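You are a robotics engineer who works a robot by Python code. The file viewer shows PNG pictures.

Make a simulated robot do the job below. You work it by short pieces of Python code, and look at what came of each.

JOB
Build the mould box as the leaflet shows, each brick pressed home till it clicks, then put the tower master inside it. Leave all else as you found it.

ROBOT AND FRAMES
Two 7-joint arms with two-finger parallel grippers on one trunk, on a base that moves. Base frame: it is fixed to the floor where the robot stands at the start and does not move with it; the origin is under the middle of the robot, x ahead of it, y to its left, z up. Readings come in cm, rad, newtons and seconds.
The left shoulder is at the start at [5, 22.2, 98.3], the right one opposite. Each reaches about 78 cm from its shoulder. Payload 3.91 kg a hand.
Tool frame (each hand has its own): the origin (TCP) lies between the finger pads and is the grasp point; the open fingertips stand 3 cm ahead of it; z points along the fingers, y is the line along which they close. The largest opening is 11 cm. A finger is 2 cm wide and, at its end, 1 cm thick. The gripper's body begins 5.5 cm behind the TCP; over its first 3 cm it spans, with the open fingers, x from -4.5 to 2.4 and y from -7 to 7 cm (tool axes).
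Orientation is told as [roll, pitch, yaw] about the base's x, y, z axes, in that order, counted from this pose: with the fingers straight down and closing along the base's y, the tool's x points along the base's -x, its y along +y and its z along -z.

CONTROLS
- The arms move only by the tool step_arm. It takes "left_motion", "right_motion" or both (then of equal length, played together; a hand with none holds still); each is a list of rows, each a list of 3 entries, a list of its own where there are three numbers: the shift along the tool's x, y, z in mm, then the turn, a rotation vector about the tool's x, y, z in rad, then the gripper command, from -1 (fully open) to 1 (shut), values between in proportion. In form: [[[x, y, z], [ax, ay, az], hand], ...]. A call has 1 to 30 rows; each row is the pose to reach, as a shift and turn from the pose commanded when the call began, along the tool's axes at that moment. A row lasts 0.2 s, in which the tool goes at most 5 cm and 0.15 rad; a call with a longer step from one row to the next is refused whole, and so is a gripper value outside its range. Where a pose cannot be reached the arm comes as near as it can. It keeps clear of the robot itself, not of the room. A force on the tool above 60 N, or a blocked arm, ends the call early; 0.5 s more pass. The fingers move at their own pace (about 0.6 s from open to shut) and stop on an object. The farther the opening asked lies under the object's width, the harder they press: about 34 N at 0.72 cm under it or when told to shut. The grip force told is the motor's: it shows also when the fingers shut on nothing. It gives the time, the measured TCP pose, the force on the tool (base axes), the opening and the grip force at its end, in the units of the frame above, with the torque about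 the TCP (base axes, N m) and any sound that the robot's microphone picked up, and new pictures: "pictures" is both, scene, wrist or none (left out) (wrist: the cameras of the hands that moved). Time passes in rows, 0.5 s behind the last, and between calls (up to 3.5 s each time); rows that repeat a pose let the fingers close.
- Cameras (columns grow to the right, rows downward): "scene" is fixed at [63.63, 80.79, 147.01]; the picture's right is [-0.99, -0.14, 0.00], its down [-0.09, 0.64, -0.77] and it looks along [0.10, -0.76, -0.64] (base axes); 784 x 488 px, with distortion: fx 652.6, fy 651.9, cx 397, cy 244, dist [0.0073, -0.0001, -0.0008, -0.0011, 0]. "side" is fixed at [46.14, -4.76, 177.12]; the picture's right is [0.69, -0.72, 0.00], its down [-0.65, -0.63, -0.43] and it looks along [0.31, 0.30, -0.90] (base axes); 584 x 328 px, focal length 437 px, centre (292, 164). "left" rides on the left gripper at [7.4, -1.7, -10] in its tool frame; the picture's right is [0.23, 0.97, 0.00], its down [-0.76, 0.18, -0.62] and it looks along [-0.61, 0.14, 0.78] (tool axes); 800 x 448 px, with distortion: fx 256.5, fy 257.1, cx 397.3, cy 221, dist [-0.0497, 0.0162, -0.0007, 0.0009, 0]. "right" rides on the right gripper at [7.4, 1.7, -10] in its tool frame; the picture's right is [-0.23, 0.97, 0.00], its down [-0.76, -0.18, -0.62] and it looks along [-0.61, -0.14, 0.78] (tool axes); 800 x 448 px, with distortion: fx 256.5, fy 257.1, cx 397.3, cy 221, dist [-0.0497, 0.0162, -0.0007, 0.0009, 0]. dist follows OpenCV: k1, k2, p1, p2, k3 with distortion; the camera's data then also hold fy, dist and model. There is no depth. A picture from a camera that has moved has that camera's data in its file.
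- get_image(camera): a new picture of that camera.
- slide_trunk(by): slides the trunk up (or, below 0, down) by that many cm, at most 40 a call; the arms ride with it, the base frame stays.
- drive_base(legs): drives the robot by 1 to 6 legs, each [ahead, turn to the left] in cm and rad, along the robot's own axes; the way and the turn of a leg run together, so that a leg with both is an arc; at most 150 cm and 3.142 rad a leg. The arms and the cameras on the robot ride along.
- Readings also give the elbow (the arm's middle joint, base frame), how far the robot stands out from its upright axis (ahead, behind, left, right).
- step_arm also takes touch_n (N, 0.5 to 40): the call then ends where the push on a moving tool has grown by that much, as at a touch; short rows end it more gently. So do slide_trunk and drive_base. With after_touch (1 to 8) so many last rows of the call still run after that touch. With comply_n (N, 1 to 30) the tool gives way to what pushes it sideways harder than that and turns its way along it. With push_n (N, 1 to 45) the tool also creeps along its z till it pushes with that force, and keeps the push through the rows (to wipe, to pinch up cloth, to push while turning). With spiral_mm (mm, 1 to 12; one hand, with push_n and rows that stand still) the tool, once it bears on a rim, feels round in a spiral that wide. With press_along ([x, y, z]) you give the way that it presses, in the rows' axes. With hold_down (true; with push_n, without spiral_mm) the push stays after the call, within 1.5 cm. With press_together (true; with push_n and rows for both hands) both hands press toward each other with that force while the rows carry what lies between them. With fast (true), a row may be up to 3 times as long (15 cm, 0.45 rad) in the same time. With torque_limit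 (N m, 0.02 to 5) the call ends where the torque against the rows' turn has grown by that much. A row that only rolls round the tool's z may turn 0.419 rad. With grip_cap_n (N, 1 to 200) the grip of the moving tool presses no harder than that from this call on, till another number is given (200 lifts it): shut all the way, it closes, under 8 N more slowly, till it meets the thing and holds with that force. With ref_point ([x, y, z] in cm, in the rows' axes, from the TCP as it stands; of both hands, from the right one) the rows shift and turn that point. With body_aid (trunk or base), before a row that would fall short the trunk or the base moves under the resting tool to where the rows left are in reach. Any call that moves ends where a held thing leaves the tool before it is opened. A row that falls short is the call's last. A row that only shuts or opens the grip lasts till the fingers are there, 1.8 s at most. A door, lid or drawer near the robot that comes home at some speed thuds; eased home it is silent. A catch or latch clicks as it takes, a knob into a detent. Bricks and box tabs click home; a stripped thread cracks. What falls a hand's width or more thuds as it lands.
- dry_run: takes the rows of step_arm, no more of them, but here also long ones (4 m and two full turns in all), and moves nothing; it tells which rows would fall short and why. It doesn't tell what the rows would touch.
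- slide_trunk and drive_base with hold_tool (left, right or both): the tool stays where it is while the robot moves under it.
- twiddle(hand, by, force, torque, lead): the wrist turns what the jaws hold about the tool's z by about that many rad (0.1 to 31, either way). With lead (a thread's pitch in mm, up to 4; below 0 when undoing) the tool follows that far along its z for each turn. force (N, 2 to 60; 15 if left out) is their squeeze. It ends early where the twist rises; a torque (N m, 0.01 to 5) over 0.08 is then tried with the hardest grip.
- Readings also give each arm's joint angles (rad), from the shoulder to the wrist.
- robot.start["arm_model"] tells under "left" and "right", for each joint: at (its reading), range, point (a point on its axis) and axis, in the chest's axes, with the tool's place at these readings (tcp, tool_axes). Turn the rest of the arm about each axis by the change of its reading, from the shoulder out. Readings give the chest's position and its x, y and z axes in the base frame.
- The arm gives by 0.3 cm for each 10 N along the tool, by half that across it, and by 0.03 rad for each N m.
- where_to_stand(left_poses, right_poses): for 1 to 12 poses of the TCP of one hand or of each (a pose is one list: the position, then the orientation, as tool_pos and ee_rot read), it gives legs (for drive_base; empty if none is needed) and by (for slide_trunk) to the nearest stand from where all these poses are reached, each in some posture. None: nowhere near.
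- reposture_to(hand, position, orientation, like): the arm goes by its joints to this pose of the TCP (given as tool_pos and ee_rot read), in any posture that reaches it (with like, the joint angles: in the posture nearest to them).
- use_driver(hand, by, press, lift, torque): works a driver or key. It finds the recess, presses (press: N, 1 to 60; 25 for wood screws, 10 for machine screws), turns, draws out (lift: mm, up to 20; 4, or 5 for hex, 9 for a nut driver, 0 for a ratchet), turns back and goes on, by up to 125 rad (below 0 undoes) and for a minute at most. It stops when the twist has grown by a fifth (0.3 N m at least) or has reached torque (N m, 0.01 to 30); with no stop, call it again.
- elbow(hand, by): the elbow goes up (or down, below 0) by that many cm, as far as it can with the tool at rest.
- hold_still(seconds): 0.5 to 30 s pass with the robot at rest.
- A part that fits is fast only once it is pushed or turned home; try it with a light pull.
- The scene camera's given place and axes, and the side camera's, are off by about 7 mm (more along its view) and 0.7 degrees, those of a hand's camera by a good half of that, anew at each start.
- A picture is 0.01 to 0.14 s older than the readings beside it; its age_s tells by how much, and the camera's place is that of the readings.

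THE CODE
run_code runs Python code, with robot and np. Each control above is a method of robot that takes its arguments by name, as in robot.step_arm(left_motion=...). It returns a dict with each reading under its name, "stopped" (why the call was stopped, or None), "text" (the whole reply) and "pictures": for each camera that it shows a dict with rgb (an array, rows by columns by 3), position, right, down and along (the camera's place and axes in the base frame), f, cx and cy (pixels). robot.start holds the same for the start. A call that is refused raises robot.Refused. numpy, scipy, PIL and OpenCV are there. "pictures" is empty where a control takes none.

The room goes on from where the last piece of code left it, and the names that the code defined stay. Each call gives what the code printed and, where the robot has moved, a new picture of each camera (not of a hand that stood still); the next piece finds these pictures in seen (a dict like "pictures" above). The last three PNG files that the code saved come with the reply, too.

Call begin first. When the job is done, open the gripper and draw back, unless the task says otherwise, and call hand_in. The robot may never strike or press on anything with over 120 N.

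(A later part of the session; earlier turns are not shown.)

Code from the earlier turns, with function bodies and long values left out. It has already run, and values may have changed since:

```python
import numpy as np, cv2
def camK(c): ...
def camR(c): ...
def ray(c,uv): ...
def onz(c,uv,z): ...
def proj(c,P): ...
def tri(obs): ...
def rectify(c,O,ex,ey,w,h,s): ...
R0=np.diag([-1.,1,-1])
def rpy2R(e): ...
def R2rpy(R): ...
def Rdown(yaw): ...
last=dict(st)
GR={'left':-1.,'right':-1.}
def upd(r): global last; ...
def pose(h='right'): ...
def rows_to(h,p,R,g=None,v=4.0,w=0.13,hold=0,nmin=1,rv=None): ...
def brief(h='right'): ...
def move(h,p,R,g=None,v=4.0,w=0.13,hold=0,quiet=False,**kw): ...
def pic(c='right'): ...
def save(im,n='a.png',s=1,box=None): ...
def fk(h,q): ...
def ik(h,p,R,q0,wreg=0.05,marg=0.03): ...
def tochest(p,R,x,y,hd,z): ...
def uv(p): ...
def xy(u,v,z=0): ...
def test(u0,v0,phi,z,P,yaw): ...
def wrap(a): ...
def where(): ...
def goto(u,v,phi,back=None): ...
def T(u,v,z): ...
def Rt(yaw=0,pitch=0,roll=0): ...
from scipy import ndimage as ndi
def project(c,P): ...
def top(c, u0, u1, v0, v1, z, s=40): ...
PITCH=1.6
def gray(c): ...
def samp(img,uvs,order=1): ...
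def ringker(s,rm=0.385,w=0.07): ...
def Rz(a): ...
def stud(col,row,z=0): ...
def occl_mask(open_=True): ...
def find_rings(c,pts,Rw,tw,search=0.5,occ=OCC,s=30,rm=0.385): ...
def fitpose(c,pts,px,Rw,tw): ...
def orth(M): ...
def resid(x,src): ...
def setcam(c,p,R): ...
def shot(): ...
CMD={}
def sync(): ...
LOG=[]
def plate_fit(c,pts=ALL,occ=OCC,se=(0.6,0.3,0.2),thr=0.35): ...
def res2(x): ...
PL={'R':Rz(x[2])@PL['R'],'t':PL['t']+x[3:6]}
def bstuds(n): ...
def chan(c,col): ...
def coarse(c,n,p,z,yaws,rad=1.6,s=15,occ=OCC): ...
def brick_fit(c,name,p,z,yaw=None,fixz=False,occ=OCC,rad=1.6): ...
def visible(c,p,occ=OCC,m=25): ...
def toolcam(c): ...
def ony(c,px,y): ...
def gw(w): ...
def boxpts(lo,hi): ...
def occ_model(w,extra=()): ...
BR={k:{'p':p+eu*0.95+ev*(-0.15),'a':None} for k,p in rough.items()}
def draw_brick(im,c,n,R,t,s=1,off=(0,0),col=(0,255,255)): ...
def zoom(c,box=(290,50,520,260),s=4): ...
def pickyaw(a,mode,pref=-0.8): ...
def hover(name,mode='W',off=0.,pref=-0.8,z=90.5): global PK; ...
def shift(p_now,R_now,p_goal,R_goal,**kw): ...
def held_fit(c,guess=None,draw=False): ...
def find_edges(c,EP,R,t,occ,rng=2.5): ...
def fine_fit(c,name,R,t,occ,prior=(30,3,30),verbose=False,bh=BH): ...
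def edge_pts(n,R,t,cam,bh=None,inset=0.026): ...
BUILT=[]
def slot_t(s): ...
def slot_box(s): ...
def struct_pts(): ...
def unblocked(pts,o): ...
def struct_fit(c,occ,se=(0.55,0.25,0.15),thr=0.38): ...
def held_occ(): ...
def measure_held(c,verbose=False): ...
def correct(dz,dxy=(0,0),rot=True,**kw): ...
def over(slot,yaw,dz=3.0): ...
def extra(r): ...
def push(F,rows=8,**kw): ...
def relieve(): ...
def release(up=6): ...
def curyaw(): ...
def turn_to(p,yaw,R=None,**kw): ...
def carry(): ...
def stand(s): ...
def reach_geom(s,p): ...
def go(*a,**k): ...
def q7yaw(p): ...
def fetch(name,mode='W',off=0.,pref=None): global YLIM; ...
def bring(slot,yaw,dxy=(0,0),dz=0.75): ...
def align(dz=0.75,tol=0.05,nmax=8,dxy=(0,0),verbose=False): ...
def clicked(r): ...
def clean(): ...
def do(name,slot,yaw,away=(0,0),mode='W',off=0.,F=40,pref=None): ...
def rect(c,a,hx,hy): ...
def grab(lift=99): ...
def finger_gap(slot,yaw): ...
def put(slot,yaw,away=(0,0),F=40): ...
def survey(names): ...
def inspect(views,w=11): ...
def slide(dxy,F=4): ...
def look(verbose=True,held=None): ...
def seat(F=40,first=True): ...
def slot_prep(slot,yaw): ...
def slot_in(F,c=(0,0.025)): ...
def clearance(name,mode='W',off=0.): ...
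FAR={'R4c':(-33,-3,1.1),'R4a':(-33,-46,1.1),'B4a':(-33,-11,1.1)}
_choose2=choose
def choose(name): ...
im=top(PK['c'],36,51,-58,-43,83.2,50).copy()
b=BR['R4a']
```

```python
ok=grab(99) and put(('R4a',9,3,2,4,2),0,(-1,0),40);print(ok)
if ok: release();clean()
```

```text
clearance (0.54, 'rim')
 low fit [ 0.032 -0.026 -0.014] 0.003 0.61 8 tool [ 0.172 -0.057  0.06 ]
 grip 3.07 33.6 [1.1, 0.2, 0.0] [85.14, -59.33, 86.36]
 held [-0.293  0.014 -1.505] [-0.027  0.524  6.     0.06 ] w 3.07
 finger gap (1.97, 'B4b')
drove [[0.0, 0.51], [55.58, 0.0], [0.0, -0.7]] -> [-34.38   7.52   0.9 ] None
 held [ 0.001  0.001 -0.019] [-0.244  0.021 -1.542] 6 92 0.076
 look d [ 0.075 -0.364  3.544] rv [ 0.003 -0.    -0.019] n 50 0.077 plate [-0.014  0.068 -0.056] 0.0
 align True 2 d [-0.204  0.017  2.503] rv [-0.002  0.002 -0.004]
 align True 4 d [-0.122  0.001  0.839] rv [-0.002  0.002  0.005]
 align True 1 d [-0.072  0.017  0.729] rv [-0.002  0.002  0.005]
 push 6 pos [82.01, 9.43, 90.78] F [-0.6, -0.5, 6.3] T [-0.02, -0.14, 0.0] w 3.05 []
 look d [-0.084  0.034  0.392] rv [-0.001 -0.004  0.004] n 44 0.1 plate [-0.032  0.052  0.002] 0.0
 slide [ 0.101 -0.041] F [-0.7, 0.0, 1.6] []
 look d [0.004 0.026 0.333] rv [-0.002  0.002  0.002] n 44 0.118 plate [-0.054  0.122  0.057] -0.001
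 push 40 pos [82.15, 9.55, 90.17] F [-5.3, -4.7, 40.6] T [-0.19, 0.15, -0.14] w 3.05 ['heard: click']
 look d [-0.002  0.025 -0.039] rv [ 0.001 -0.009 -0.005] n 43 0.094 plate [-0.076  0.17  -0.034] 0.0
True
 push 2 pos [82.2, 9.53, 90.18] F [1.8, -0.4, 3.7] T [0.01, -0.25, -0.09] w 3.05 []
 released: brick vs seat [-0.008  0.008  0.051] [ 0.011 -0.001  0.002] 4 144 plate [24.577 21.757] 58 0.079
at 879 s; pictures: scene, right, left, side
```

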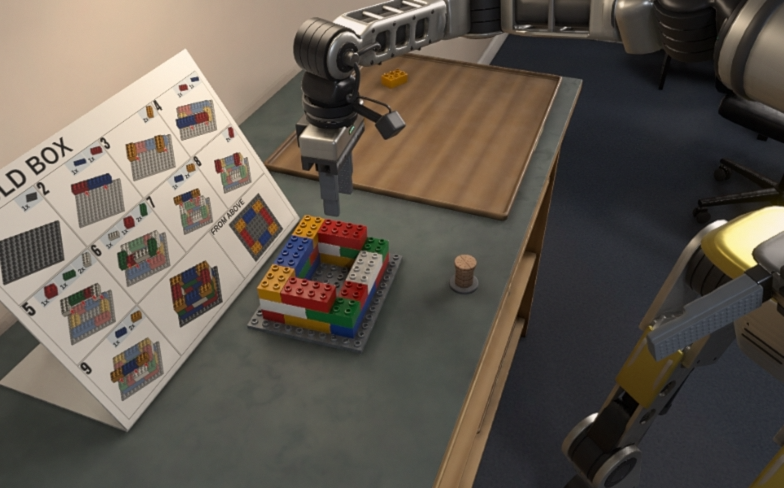

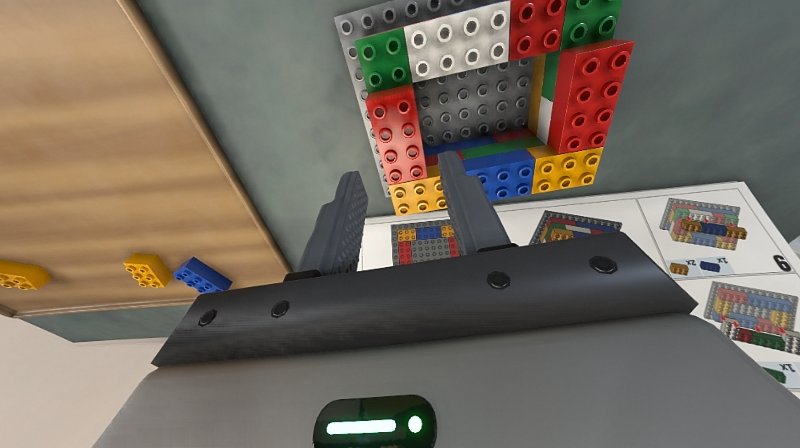

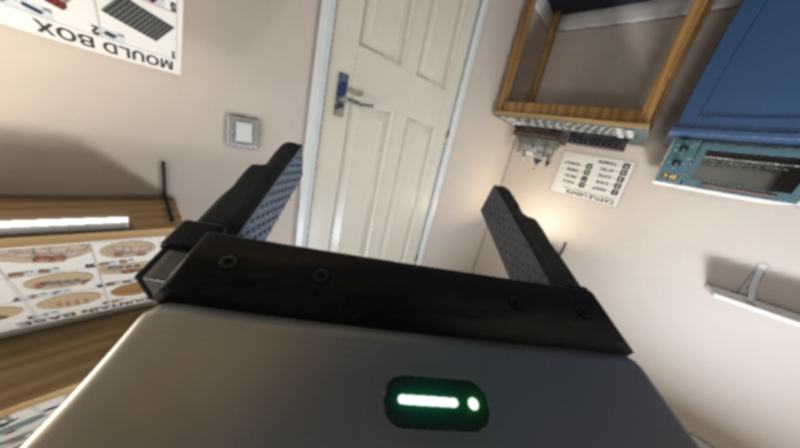

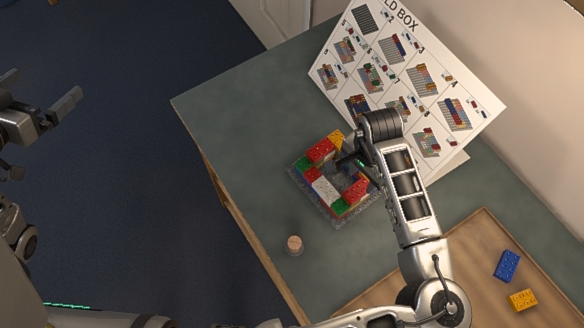

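```python
do('Y3b',(1,7,3,2,2),0,(-1,0),mode='L',F=35) and do('Y3a',(8,7,3,2,2),0,(-1,0),mode='L',F=35)
```

```text
== Y3b (1, 7, 3, 2, 2)
drove [[0.0, 0.7], [-25.53, 0.0], [0.0, -0.51]] -> [-34.31 -18.32   1.07] None
Y3b fit [ 40.534 -21.704] 84.71 d [-0.005  0.041 -0.025] yaw 2.904 sc 0.67 6 0.02 q [0.703, 1.454, -0.897, 0.991, -1.543, 1.36, -0.764]
 clearance (2.44, 'rim')
 low fit [ 0.069 -0.061 -0.05 ] -0.0 0.61 6 tool [ 0.112 -0.099  0.031]
 grip 4.63 33.7 [0.1, -0.7, -0.5] [88.87, -30.41, 86.31]
 held [-0.236 -0.    -1.569] [1.566 0.663 4.    0.032] w 4.63
 finger gap (0.4, 'R4c')
drove [[0.0, 0.51], [28.02, 0.0], [0.0, -0.68]] -> [-34.52   8.79   0.89] None
 held [ 0.001  0.005 -0.002] [-0.216  0.015 -1.588] 4 89 0.081
 look d [ 0.04  -0.055  3.469] rv [ 0.     0.005 -0.005] n 31 0.064 plate [-0.038  0.108  0.058] -0.001
 align True 1 d [-0.22  -0.052  2.517] rv [ 0.001  0.005 -0.004]
 align True 2 d [-0.119 -0.059  1.009] rv [0.    0.003 0.005]
 align True 1 d [ 0.018 -0.047  0.639] rv [ 0.003 -0.004 -0.003]
 push 6 pos [79.2, 21.92, 90.59] F [-1.4, -0.6, 5.8] T [-0.06, 0.04, 0.02] w 4.63 []
 look d [-0.021  0.006  0.35 ] rv [ 0.004 -0.005  0.001] n 31 0.08 plate [ 0.018 -0.003  0.006] -0.002
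 push 35 pos [79.31, 22.12, 90.18] F [-3.3, -6.6, 33.7] T [-0.33, 0.21, 0.02] w 4.63 ['heard: click']
 look d [-0.009  0.014 -0.015] rv [ 0.004 -0.01  -0.   ] n 28 0.077 plate [ 0.099  0.097 -0.039] -0.003
 push 2 pos [79.32, 22.11, 90.19] F [-0.2, -0.1, 3.8] T [-0.08, -0.05, 0.0] w 4.63 []
 released: brick vs seat [0.005 0.008 0.007] [0.005 0.004 0.002] 6 132 plate [24.672 21.852] 50 0.066
   -> True
== Y3a (8, 7, 3, 2, 2)
drove [[0.0, 0.7], [-38.8, 0.0], [0.0, -0.7]] -> [-34.18 -29.47   0.87] None
Y3a fit [ 38.984 -41.218] 84.74 d [-0.142 -0.013  0.013] yaw 1.07 sc 0.7 6 0.03 q [0.829, 1.319, -0.895, 0.99, -1.681, 1.436, -2.159]
 clearance (5.38, 'rim')
 low fit [0.06  0.095 0.045] 0.002 0.73 6 tool [0.065 0.061 0.005]
 grip 4.64 34.5 [-0.7, -0.6, -0.4] [83.04, -48.86, 86.2]
 held [-0.073  0.02  -1.503] [1.579 0.529 4.    0.085] w 4.64
 finger gap (0.56, 'R4a')
drove [[0.0, 0.71], [39.18, 0.0], [0.0, -0.68]] -> [-34.28   9.1    0.92] None
 held [-0.     0.001  0.006] [-0.027  0.016 -1.537] 4 86 0.068
 look d [-0.028  0.018  3.478] rv [0.003 0.004 0.004] n 37 0.089 plate [-0.104 -0.041  0.037] -0.001
 align True 2 d [-0.173 -0.061  2.562] rv [ 0.003  0.002 -0.005]
 align True 2 d [-0.121  0.038  0.983] rv [0.002 0.002 0.003]
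 align True 2 d [-0.006 -0.038  0.57 ] rv [0.002 0.003 0.003]
 push 6 pos [77.43, 10.93, 90.5] F [-0.1, 1.7, 5.5] T [0.05, 0.04, 0.01] w 4.64 []
 look d [0.008 0.028 0.295] rv [ 0.001 -0.    -0.002] n 29 0.092 plate [-0.057 -0.053 -0.005] -0.0
 push 35 pos [77.44, 10.98, 90.09] F [-2.8, -2.8, 33.5] T [-0.13, 0.13, 0.01] w 4.64 ['heard: click']
 look d [ 0.006  0.018 -0.036] rv [ 0.003 -0.007 -0.002] n 30 0.093 plate [-0.072 -0.004 -0.03 ] 0.0
 push 2 pos [77.34, 10.93, 90.24] F [-1.5, 0.0, 1.3] T [0.13, -0.12, 0.03] w 4.64 []
 released: brick vs seat [ 0.037  0.006 -0.076] [ 0.003  0.01  -0.002] 6 130 plate [24.611 21.688] 57 0.087
   -> True
at 963 s; pictures: scene, right, left, side
```

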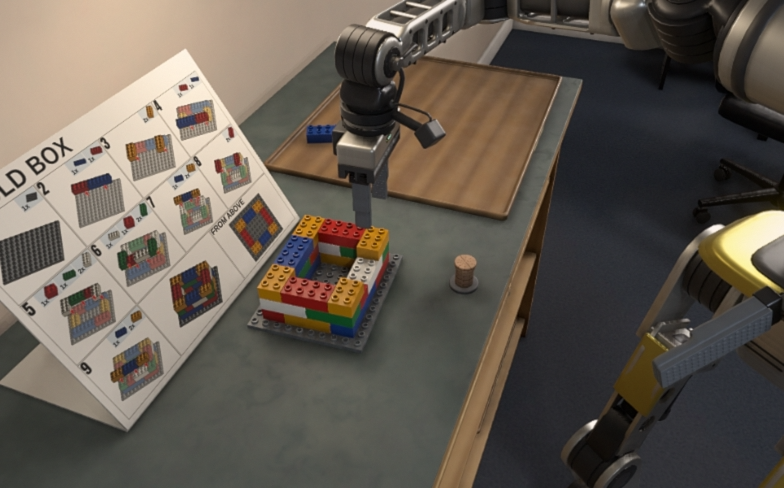

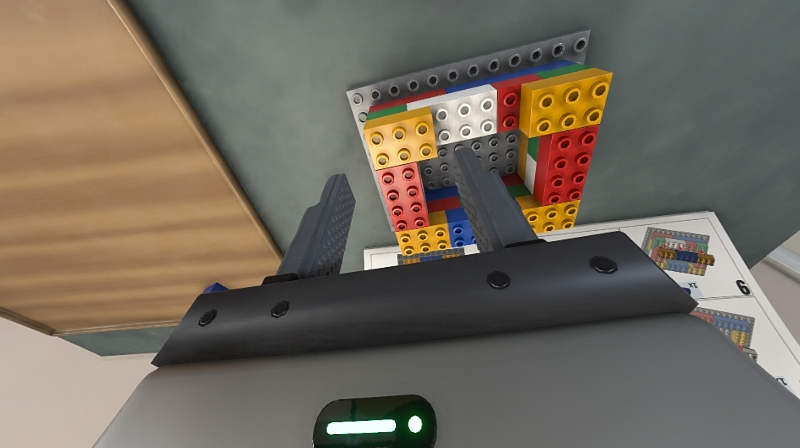

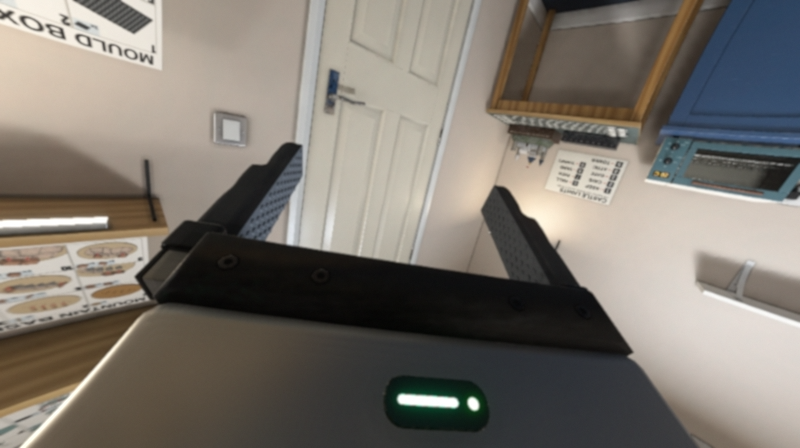

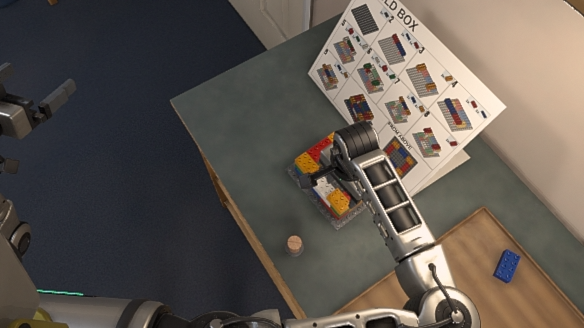

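```python
ok=fetch('B4a','W',0.,-1.57) and grab(99) and slot_prep(('B4a',4,7,4,2,2),-np.pi/2) and slot_in(40);print(ok)
if ok: release();clean()
```

```text
drove [[0.0, 0.72], [-20.13, 0.0], [0.0, -0.53]] -> [-32.88 -10.93   1.12] None
B4a fit [ 43.114 -14.922] 84.7 d [ 0.079 -0.093 -0.034] yaw 0.425 sc 0.62 8 0.03 q [0.621, 1.478, -0.878, 0.873, -1.461, 1.326, 0.044]
 clearance (1.83, 'rim')
 low fit [-0.08   0.105  0.02 ] 0.001 0.61 8 tool [-0.168 -0.028  0.007]
 grip 3.06 34.5 [0.1, 0.3, -0.1] [92.66, -24.21, 86.35]
 held [-0.072  0.022 -1.616] [0.005 0.565 7.    0.026] w 3.06
drove [[0.0, 0.53], [20.69, 0.0], [0.0, -0.75]] -> [-34.47   9.39   0.9 ] None
 held [0.001 0.004 0.003] [-0.068  0.025 -1.621] 5 87 0.056 finger gap (2.13, 'Y3a')
 look d [ 0.093 -0.091  3.563] rv [ 0.006 -0.005  0.005] n 28 0.068 plate [-0.076  0.102 -0.015] -0.001
 align True 2 d [0.015 0.011 2.663] rv [ 0.003 -0.004 -0.002]
 align True 9 d [-0.03  -0.006  2.191] rv [ 0.004 -0.005 -0.003]
 push 4 pos [78.18, 16.31, 91.63] F [0.2, 1.2, -0.2] T [0.03, 0.02, 0.01] w 3.06 []
 look d [-0.03  -0.024  1.352] rv [ 0.003 -0.005 -0.003] n 28 0.056 plate [ 0.085  0.079 -0.062] -0.001
 push 8 pos [78.1, 16.39, 90.58] F [0.1, -0.6, 8.5] T [-0.04, 0.08, 0.1] w 3.06 []
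 look d [ 0.    -0.003  0.297] rv [ 0.004 -0.006  0.   ] n 25 0.078 plate [-0.027  0.101 -0.005] -0.002
 push 40 pos [78.05, 16.34, 90.36] F [-6.0, -5.2, 40.2] T [-0.07, 0.26, 0.05] w 3.06 ['heard: click']
 look d [-0.001  0.003 -0.051] rv [ 0.011 -0.011  0.   ] n 25 0.08 plate [-0.121  0.071  0.049] -0.001
True
 push 2 pos [78.06, 16.33, 90.37] F [-0.1, 0.6, 1.4] T [0.24, -0.12, 0.01] w 3.06 []
 released: brick vs seat [0.025 0.081 0.174] [-0.007 -0.     0.005] 8 122 plate [24.598 21.707] 39 0.069
at 1011 s; pictures: scene, right, left, side
```

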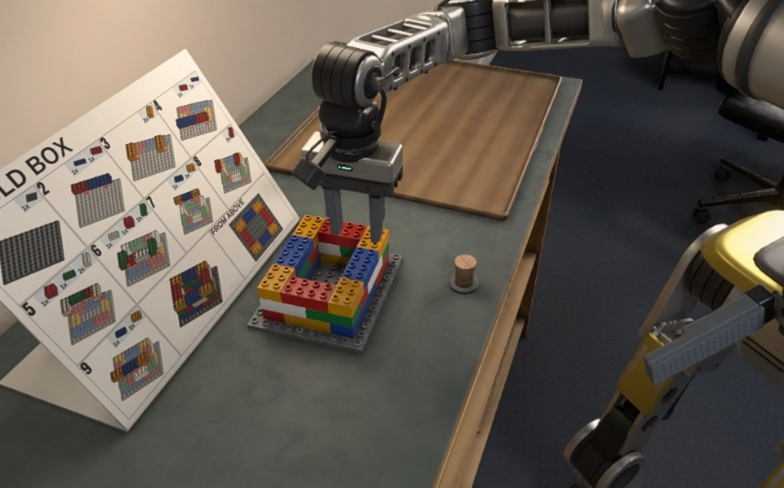

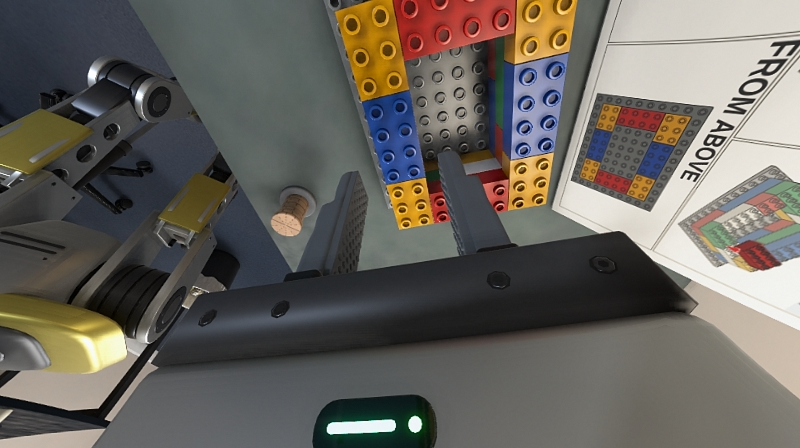

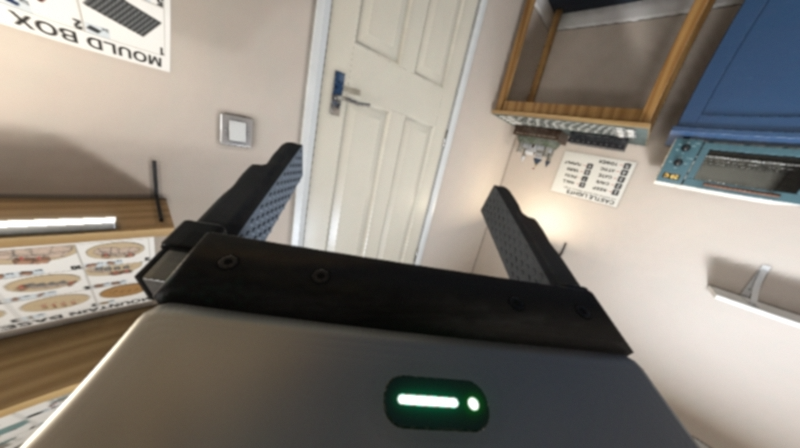

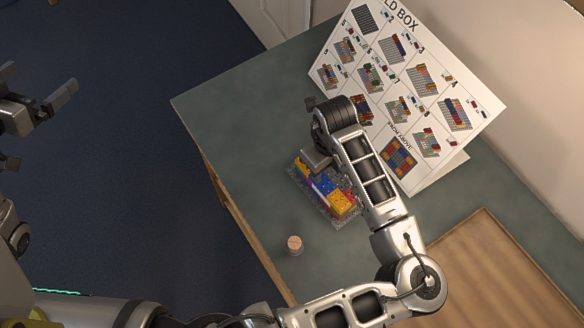

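```python
print(len(BUILT),sum('heard' in t and 'click' in t for t in LOG),{l for t in LOG for l in t.split('\n') if l.startswith('heard')})
cs=inspect([(0,-3,99,-1.57),(2,0,99,0),(-2,2,99,0.4),(-2,-3,99,-2.4),(-5,0,100,-3.1),(0,2,99,-1.57)])
tv=[]
for (u,v,z,yaw) in [(8,16,97,-1.57),(7,13,95,-1.57),(6,14,95,0),(6,14,95,-2.6)]:
    turn_to(T(u,v,z),yaw,g=-1,hold=2);tv.append(shot())
ims=[]
for c in tv:
    q=project(c,T(7.5,13.7,84.5)).round().astype(int);print(q)
    ims.append(zoom(c,(q[0]-50,max(q[1]-60,0),q[0]+50,max(q[1]-60,0)+120),6));c['off']=(q[0]-50,max(q[1]-60,0))
save(np.vstack([np.hstack(ims[:2]),np.hstack(ims[2:])]),'a.png')
```

```text
22 22 {'heard: click'}
right pos [82.78, 17.85, 99.05] rot [0.004, 0.002, -1.788] F [0.2, 0.8, -0.6] w 11.0 q [1.115, 1.004, -0.948, 1.522, -1.829, 1.78, -0.264] stop None
   err [-0.417  0.18   0.05 ] [ 0.001 -0.004  0.006]
height error per stud, in 0.01 cm (back row first)
   .    .    .    .    .    .    .    .    .    .    .    .
   .    0    0    .    .    .    .    .   -4   -4   -3    .
   .    0    1   -1   -2    0   -2    2    0   -3   -3    .
   .   -1    0   -1    0   -1    3    .    4   -2    0    .
   .    1    1    5    7    4   10    6    .   -5    .    .
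   .    2    2    6    6    6    .    .    .   -4   -2    .
   .    1    0    .    .    .    .    .    .   -4    0    .
   .    0    0    0    1    0   -1   -3   -2   -3   -2    .
   .    1    1    0   -1   -1   -2   -3    0   -2   -1    .
   0    .    .    .    .    .    .    .    .    .    .    .
largest sideways 0.03260607318687425
right pos [64.84, 14.19, 96.91] rot [0.007, 0.004, -1.794] F [-0.5, 0.4, 0.3] w 11.0 q [0.864, 1.302, -0.927, 2.313, -1.735, 1.653, 0.269] stop None
   err [-0.619  0.371 -0.09 ] [ 0.002 -0.008  0.   ]
right pos [63.13, 11.54, 94.99] rot [0.003, 0.001, -1.791] F [-0.4, -0.3, 0.9] w 11.0 q [0.77, 1.433, -0.955, 2.4, -1.777, 1.522, 0.264] stop None
   err [-0.687  0.423 -0.01 ] [ 0.    -0.003  0.003]
[407 151]
[414 123]
[399 154]
[412 111]
at 1037 s; pictures: scene, right, side, a.png
```

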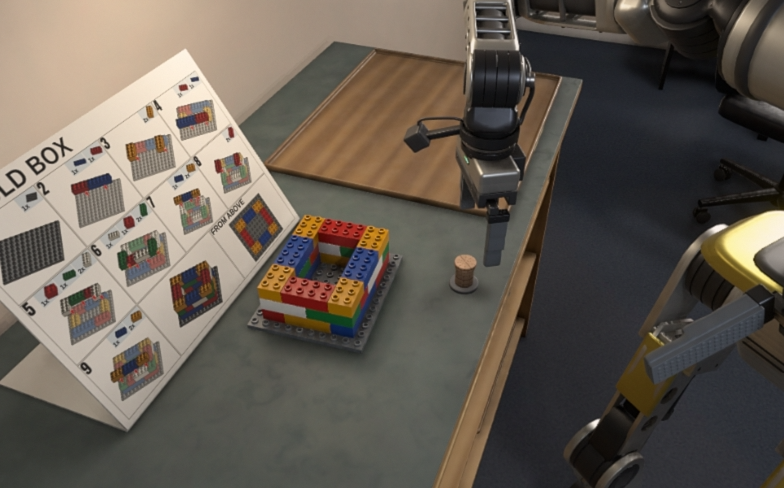

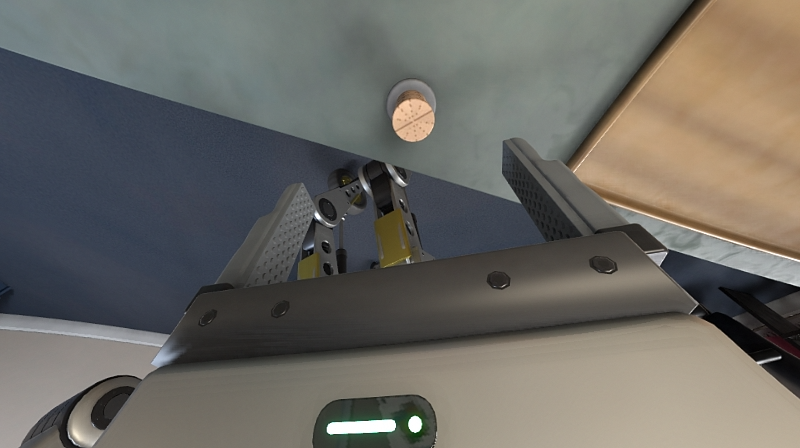

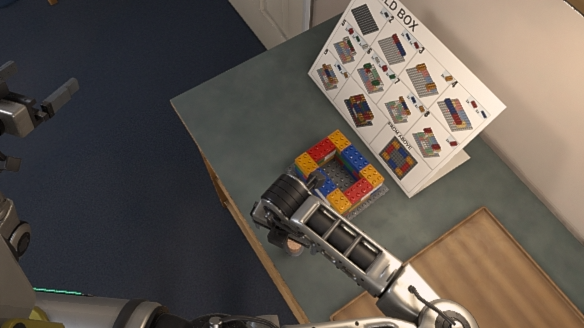

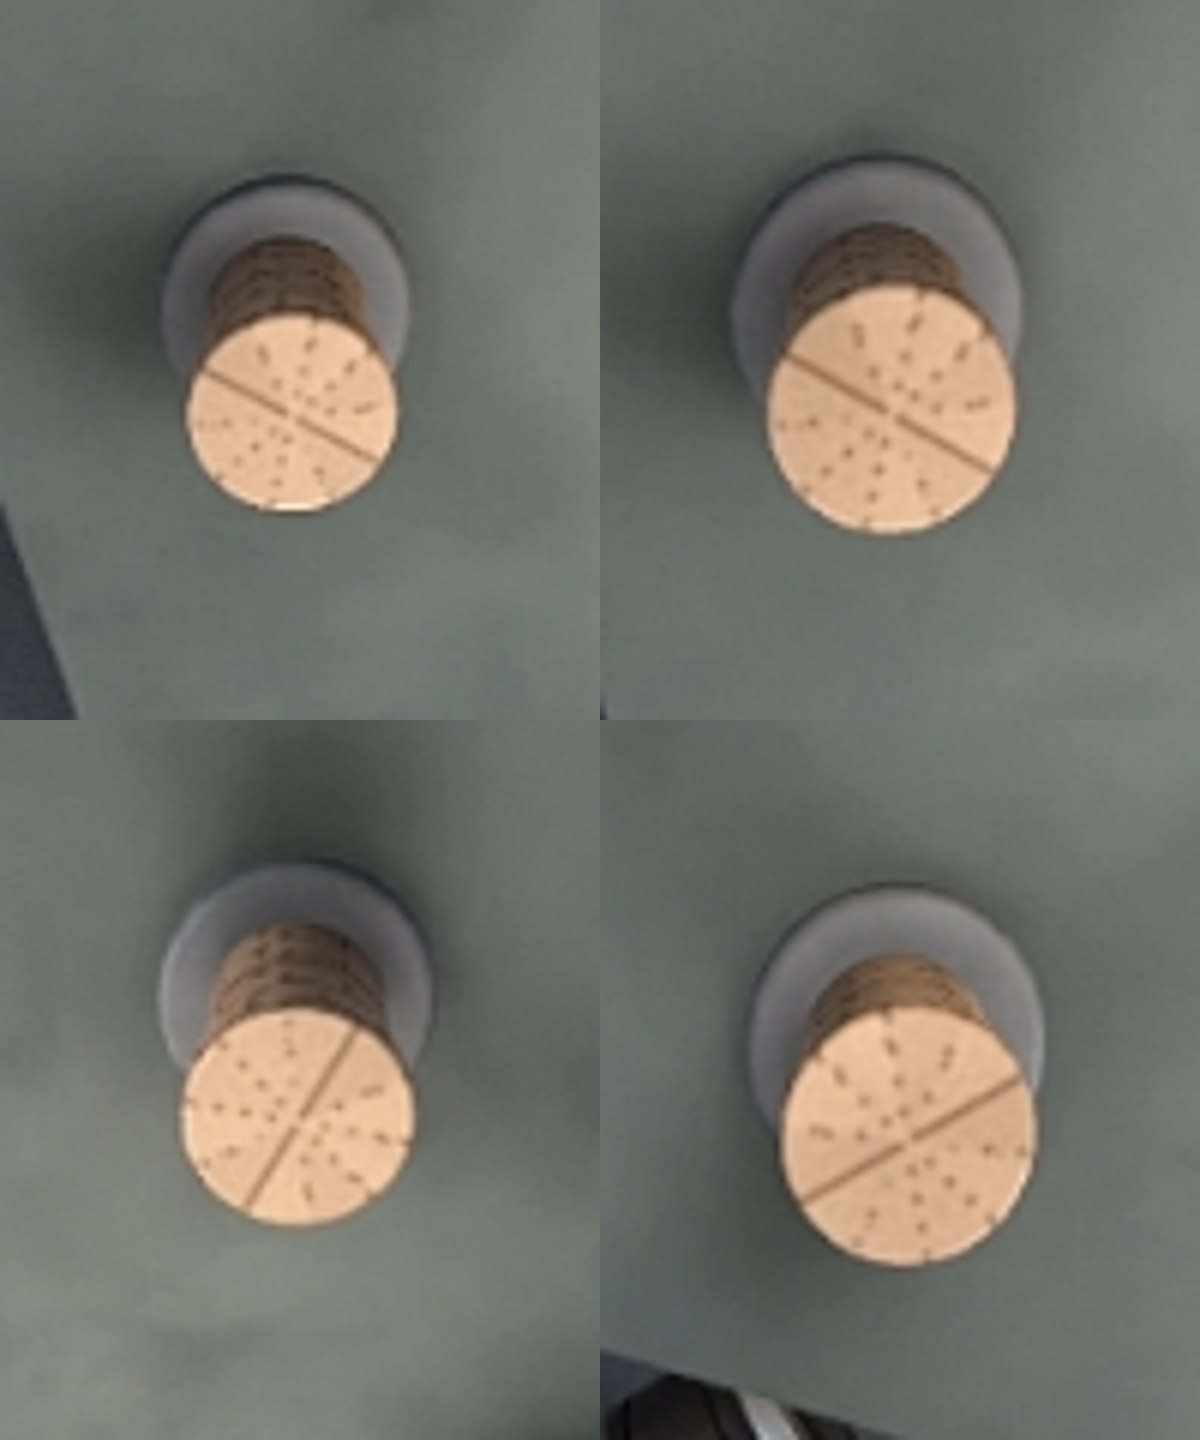

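```python
f=lambda c,x,y:np.array([(x+.5)/6-.5+c['off'][0],(y+.5)/6-.5+c['off'][1]])
TT,e=tri([(tv[0],f(tv[0],293,416)),(tv[1],f(tv[1],891-600,415)),(tv[2],f(tv[2],299,1122-720)),(tv[3],f(tv[3],908-600,1142-720))]);print(TT,uv(TT),e)
c=tv[1]
print('top radius',[np.linalg.norm(onz(c,[f(c,*p)],TT[2])[0,:2]-TT[:2]).round(2) for p in [(167,415),(416,410),(290,534),(295,285)]])
print('foot radius',[np.linalg.norm(onz(c,[f(c,*p)],82.45)[0,:2]-TT[:2]).round(2) for p in [(131,310),(423,300),(280,160)]])
print('shaft radius',[np.linalg.norm(onz(c,[f(c,*p)],82.45)[0,:2]-TT[:2]).round(2) for p in [(280,222),(200,280),(355,275)]])
save(pic('scene'),'a.png',10,(435,240,495,300))
```

```text
[64.255 11.695 86.215] [ 7.298 13.661] [0.42148894119361735, 0.5572768471070355, 0.5100943757717661, 0.4621945903096607]
top radius [np.float64(1.53), np.float64(1.48), np.float64(1.55), np.float64(1.49)]
foot radius [np.float64(2.1), np.float64(2.0), np.float64(2.06)]
shaft radius [np.float64(1.29), np.float64(1.25), np.float64(1.17)]
at 1037 s; pictures: a.png
```

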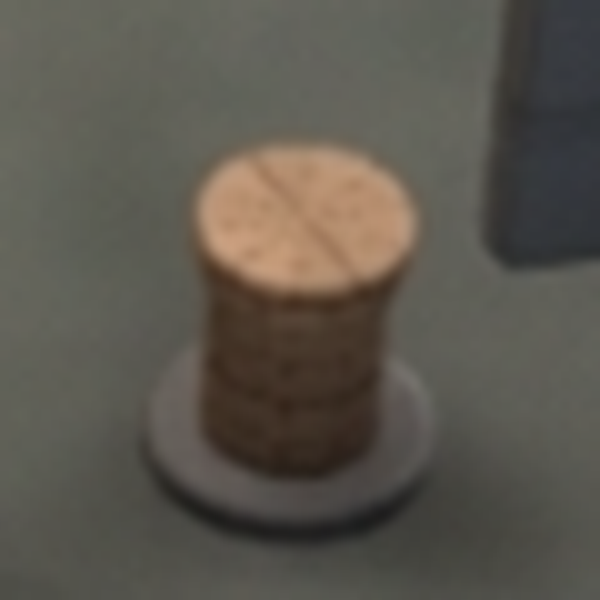

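```python
def tower_top(c,z,guess):
    s=30;h=75;X,Y=np.meshgrid(np.arange(-h,h+1)/s,np.arange(-h,h+1)/s)
    px=project(c,np.stack([X+guess[0],Y+guess[1],0*X+z],-1)).astype(np.float32)
    im=cv2.remap(c['rgb'],px[...,0],px[...,1],cv2.INTER_LINEAR).astype(float)
    ref=np.median(im[h-15:h+15,h-15:h+15].reshape(-1,3),0)
    m=(np.linalg.norm(im-ref,axis=2)<45);m=ndi.binary_fill_holes(ndi.binary_opening(ndi.binary_closing(m,iterations=4),iterations=3))
    lab,n=ndi.label(m);m=lab==lab[h,h]
    return np.array([guess[0]+X[m].mean(),guess[1]+Y[m].mean(),z]),np.sqrt(m.sum()/np.pi)/s
Rg=PL['R']@Rdown(0)
turn_to([TT[0],TT[1],95],0.07,R=Rg,g=gw(5.5));go([TT[0],TT[1],91],Rg,hold=2)
c=shot();t,rad=tower_top(c,TT[2],TT);print(t,rad,c['P'])
if np.linalg.norm(t-TT)<0.4 and abs(rad-1.5)<0.15:
    r=shift(c['P'],c['R'],np.array([t[0],t[1],87.6]),Rg,v=0.5,hold=1,touch_n=4);brief()
    if not r['stopped']:
        r=go(g=1,hold=7,grip_cap_n=12);brief();print(last['right_finger_force']);zgrip=shot()['P'][2]
        go(CMD['p']+[0,0,2],v=0.7,hold=0);go(CMD['p']+[0,0,8],v=2,hold=2);brief()
        c=shot();save(zoom(c),'a.png')
```

```text
[64.237 11.665 86.215] 1.4697833494205848 [64.058 11.798 90.846]
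right pos [64.03, 11.62, 87.73] rot [-0.003, 0.003, -0.143] F [-0.1, -0.7, 0.0] w 5.53 q [0.616, 1.351, -1.059, 2.262, -1.986, 1.368, -1.421] stop None
   err [-0.404  0.057 -0.024] [-0.002 -0.002  0.001]
right pos [64.03, 11.62, 87.73] rot [-0.003, 0.003, -0.143] F [-0.1, -0.7, 0.0] w 5.53 q [0.616, 1.351, -1.059, 2.262, -1.986, 1.368, -1.421] stop None
right pos [64.03, 11.67, 87.7] rot [-0.003, 0.003, -0.143] F [0.2, -0.3, -0.3] w 2.91 q [0.618, 1.347, -1.059, 2.262, -1.988, 1.37, -1.419] stop None
   err [-0.404  0.107 -0.054] [-0.002 -0.002  0.001]
right pos [64.03, 11.67, 87.7] rot [-0.003, 0.003, -0.143] F [0.2, -0.3, -0.3] w 2.91 q [0.618, 1.347, -1.059, 2.262, -1.988, 1.37, -1.419] stop None
10.0
right pos [64.18, 11.63, 97.63] rot [-0.001, 0.002, -0.144] F [-0.9, -0.1, -0.3] w 2.91 q [0.801, 1.426, -0.88, 2.368, -1.688, 1.593, -1.419] stop None
at 1051 s; pictures: scene, right, side, a.png
```

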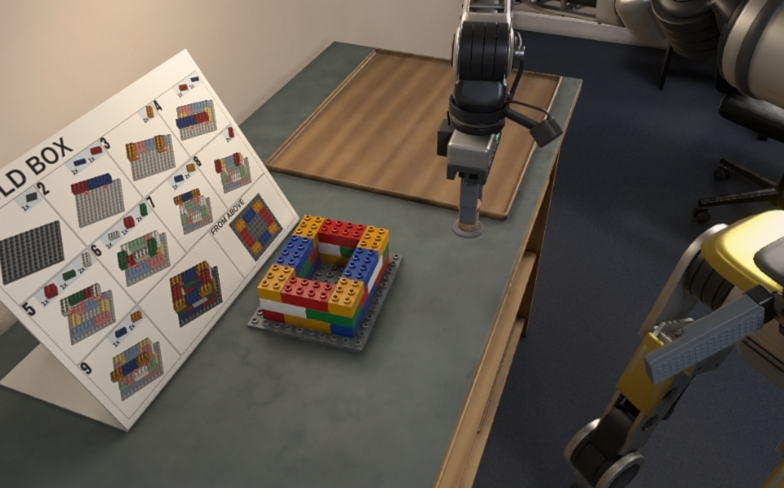

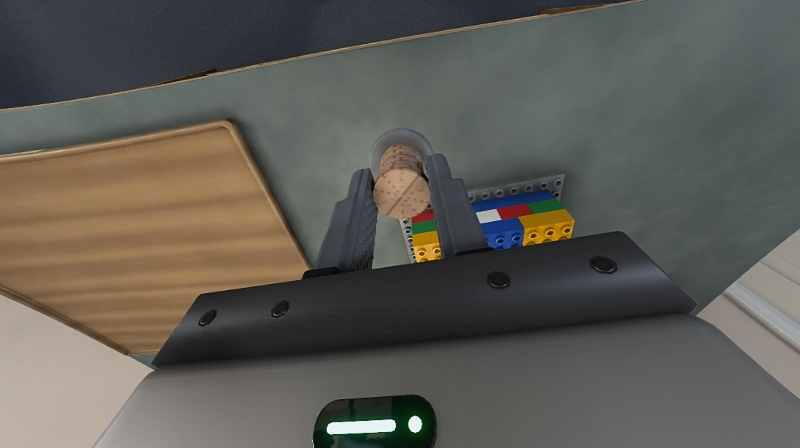

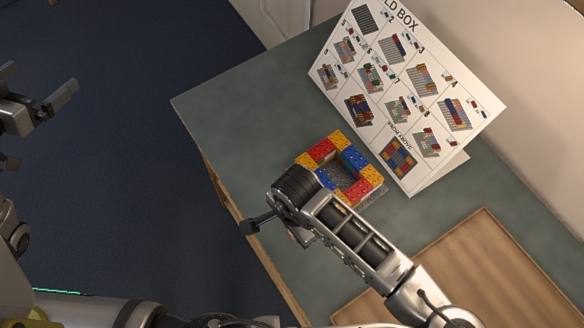

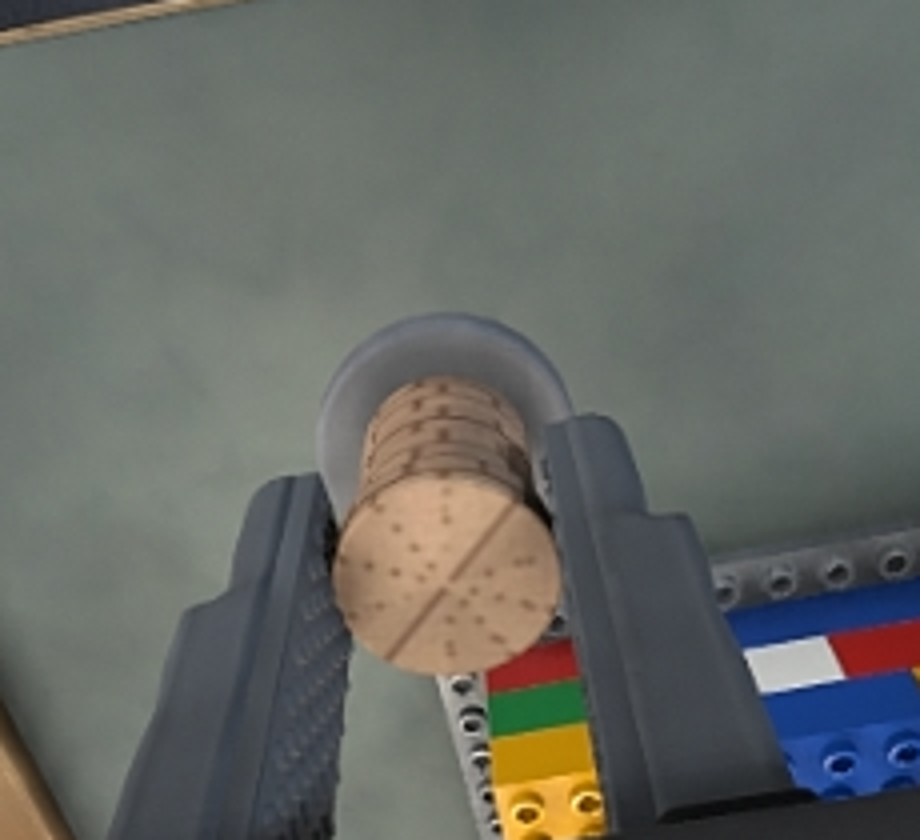

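```python
r=upd(robot.hold_still(seconds=0.5));brief();print(r['time_s'],r['right_finger_force'],extra(r),'CMD',CMD['p'],GR,zgrip,where())
c=shot();save(zoom(c),'a.png')
```

```text
right pos [64.19, 11.63, 97.64] rot [-0.001, 0.002, -0.144] F [0.2, -0.2, -0.1] w 2.91 q [0.801, 1.426, -0.88, 2.368, -1.688, 1.595, -1.419] stop None
1051.1 10.2 [] CMD [64.434 11.563 97.754] {'left': -1.0, 'right': 1.0} 87.69053640106782 (np.float64(-34.47205207852551), np.float64(9.38618269028606), np.float64(0.9033485634765457))
at 1051 s; pictures: scene, side, a.png
```

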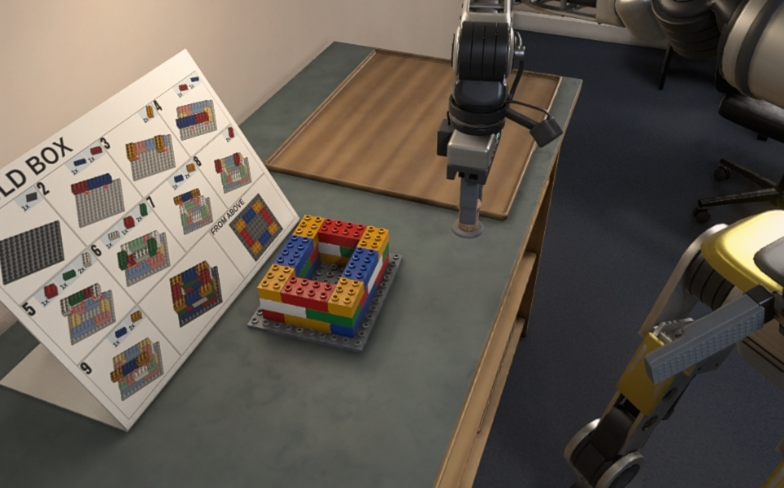

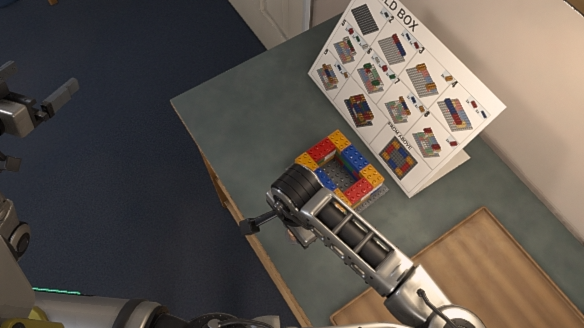

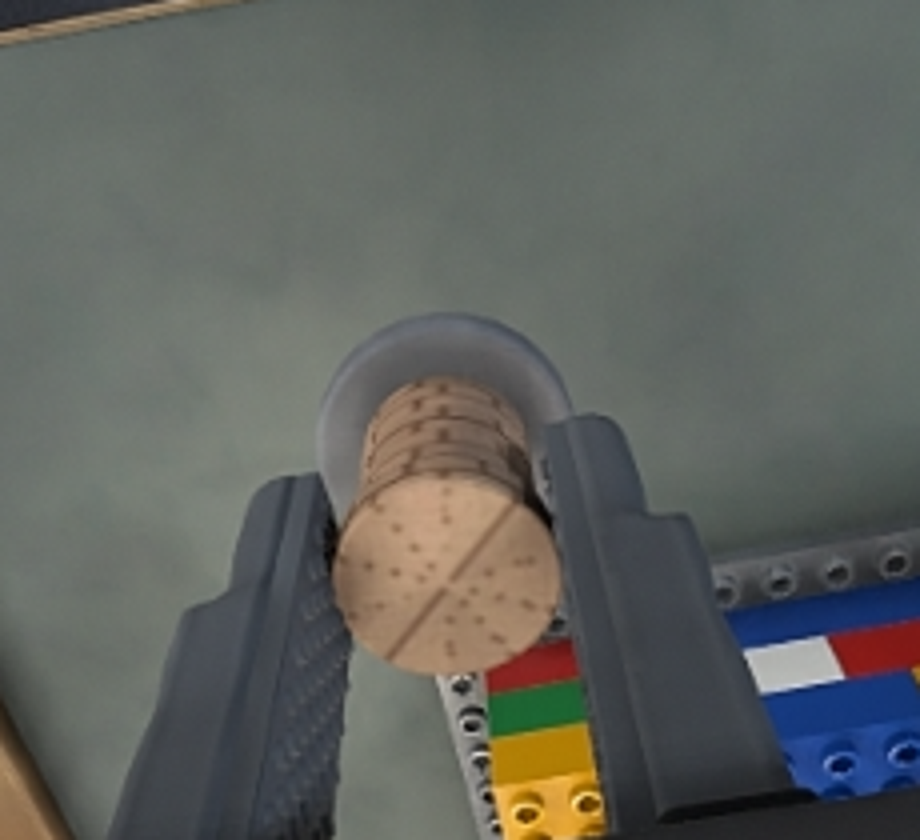

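```python
ztop=TT[2]-zgrip
d=setcam(dict(c),np.zeros(3),R0);tt=onz(d,[((447+.5)/4-.5+290,(588+.5)/4-.5+50)],ztop)[0];print('crown in the hand',tt)
OCT=occ_model(2.9,[boxpts((-2.4,-2.1,1.3),(2.2,2.1,5.7))])
def tlook():
    c=shot();Rw,tw,n,e=struct_fit(c,OCT);top_=c['P']+c['R']@R0@tt
    d=Rw.T@(top_-tw);print(' crown over plate centre',d,n,round(e,3));return c,Rw,d
go(np.r_[(PL['t']-Rg@R0@tt)[:2],97.7],Rg,v=2,hold=2)
c,Rw,d=tlook()
go(CMD['p']+Rw@[-d[0],-d[1],10.4-d[2]],v=1,hold=2);c,Rw,d=tlook()
assert np.abs(d[:2]).max()<0.4
r=go(CMD['p']+Rw@[-d[0],-d[1],4.8-d[2]],v=0.5,hold=2,touch_n=3);c,Rw,d=tlook()
if not r['stopped']:
    go(CMD['p']+Rw@[-d[0],-d[1],0],v=0.5,hold=1);c,Rw,d=tlook()
    r=go(CMD['p']-[0,0,1.2],v=0.08,hold=1,touch_n=2);c,Rw,d=tlook();brief();print(extra(r))
save(zoom(c),'a.png')
```

```text
crown in the hand [ 0.258 -0.007 -1.475]
 crown over plate centre [-0.219 -0.077 13.264] 44 0.071
 crown over plate centre [ 0.055  0.017 10.473] 43 0.066
 crown over plate centre [-0.065  0.086  4.807] 35 0.072
 crown over plate centre [0.034 0.051 4.806] 36 0.074
right pos [82.62, 15.83, 88.75] rot [-0.002, -0.001, -0.142] F [0.1, -0.5, 0.4] w 2.91 q [0.904, 1.026, -1.004, 1.484, -1.895, 1.52, -1.955] stop stopped in row 10 (right hand): the force on the tool changed by as much as was asked; the commanded pose now lies on the row's line, as far along as the tool got
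   err [-0.261  0.18   0.787] [-0.002 -0.001  0.002]
 crown over plate centre [-0.001  0.012  4.291] 34 0.083
right pos [82.62, 15.83, 88.75] rot [-0.002, -0.001, -0.142] F [0.1, -0.5, 0.4] w 2.91 q [0.904, 1.026, -1.004, 1.484, -1.895, 1.52, -1.955] stop stopped in row 10 (right hand): the force on the tool changed by as much as was asked; the commanded pose now lies on the row's line, as far along as the tool got
["stopped in row 10 (right hand): the force on the tool changed by as much as was asked; the commanded pose now lies on the row's line, as far along as the tool got"]
at 1061 s; pictures: scene, right, side, a.png
```

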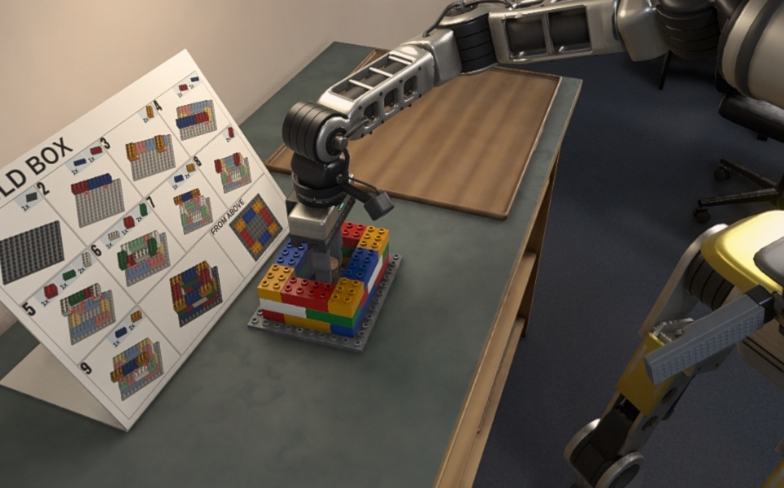

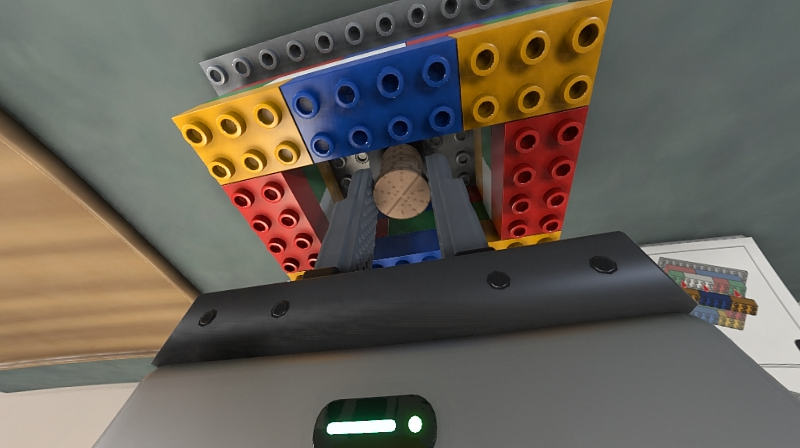

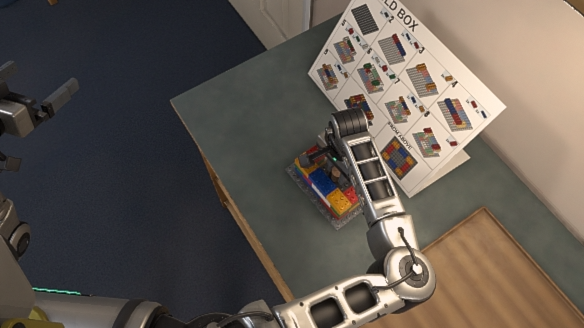

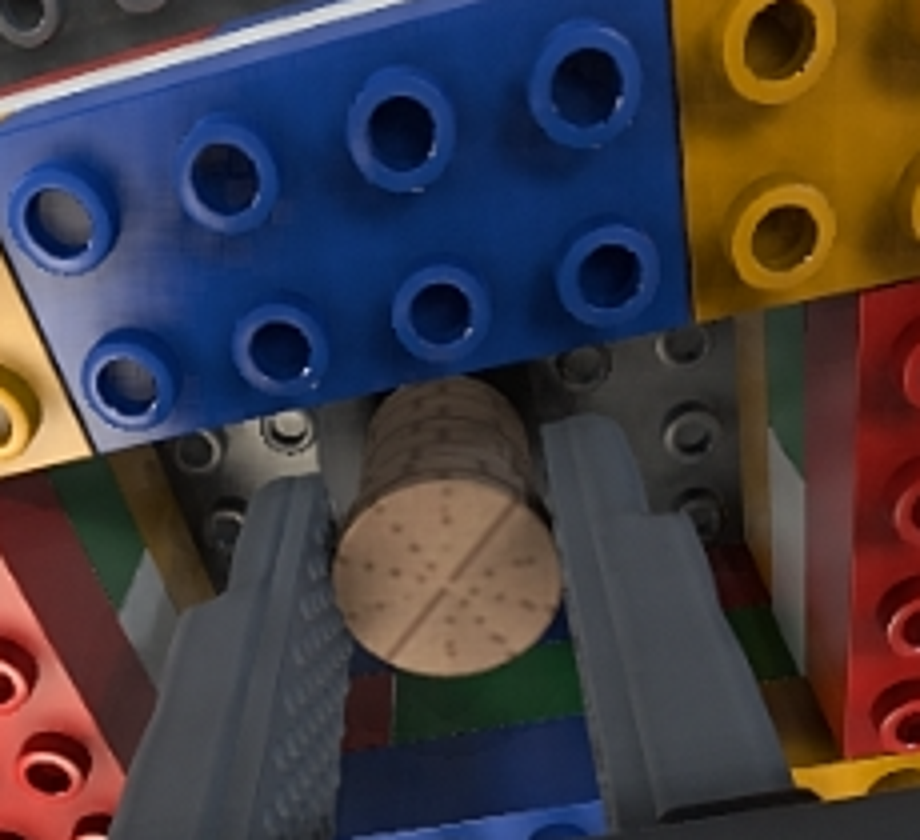

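```python
push(1.5,rows=5);tlook()
r=go(g=gw(4.4),hold=4);brief()
r=go(CMD['p']+[0,0,5],v=0.6,hold=0,touch_n=4);go(CMD['p']+[0,0,6],v=2,hold=1);brief()
fin=[]
for (du,dv,z,yaw) in [(4,0,99,0),(0,-5,99,-1.57),(-4,-2,100,-2.6)]:
    turn_to(np.r_[(PL['t']+PL['R']@[du,dv,0])[:2],z],yaw,g=-1,hold=2);c=shot();fin.append(c)
    Rw,tw,n,e=struct_fit(c,occ_model(11));t,rad=tower_top(c,tw[2]+4.2,tw);print(Rw.T@(t-tw),round(rad,2),n,round(e,3))
save(zoom(fin[0],(270,0,540,230),4),'a.png');save(zoom(fin[1],(270,0,540,230),4),'b.png')
print({l for t in LOG for l in t.split('\n') if l.startswith('heard')},sum('heard' in t for t in LOG))
```

```text
push 1.5 pos [82.62, 15.83, 88.75] F [-0.4, 0.7, 2.1] T [-0.01, 0.04, -0.01] w 2.91 []
 crown over plate centre [0.007 0.012 4.29 ] 34 0.081
right pos [82.58, 15.8, 88.62] rot [-0.002, -0.001, -0.142] F [0.2, 0.0, 0.2] w 4.4 q [0.902, 1.026, -1.004, 1.484, -1.897, 1.517, -1.955] stop None
right pos [82.49, 15.74, 99.68] rot [-0.001, -0.002, -0.145] F [1.1, 0.5, -0.1] w 4.4 q [1.089, 1.072, -0.93, 1.574, -1.801, 1.777, -1.918] stop None
[-0.053  0.027  4.2  ] 1.47 38 0.088
[-0.075  0.029  4.2  ] 1.47 32 0.067
[-0.071  0.039  4.2  ] 1.47 43 0.121
{'heard: click'} 22
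at 1073 s; pictures: scene, right, side, a.png, b.png
```

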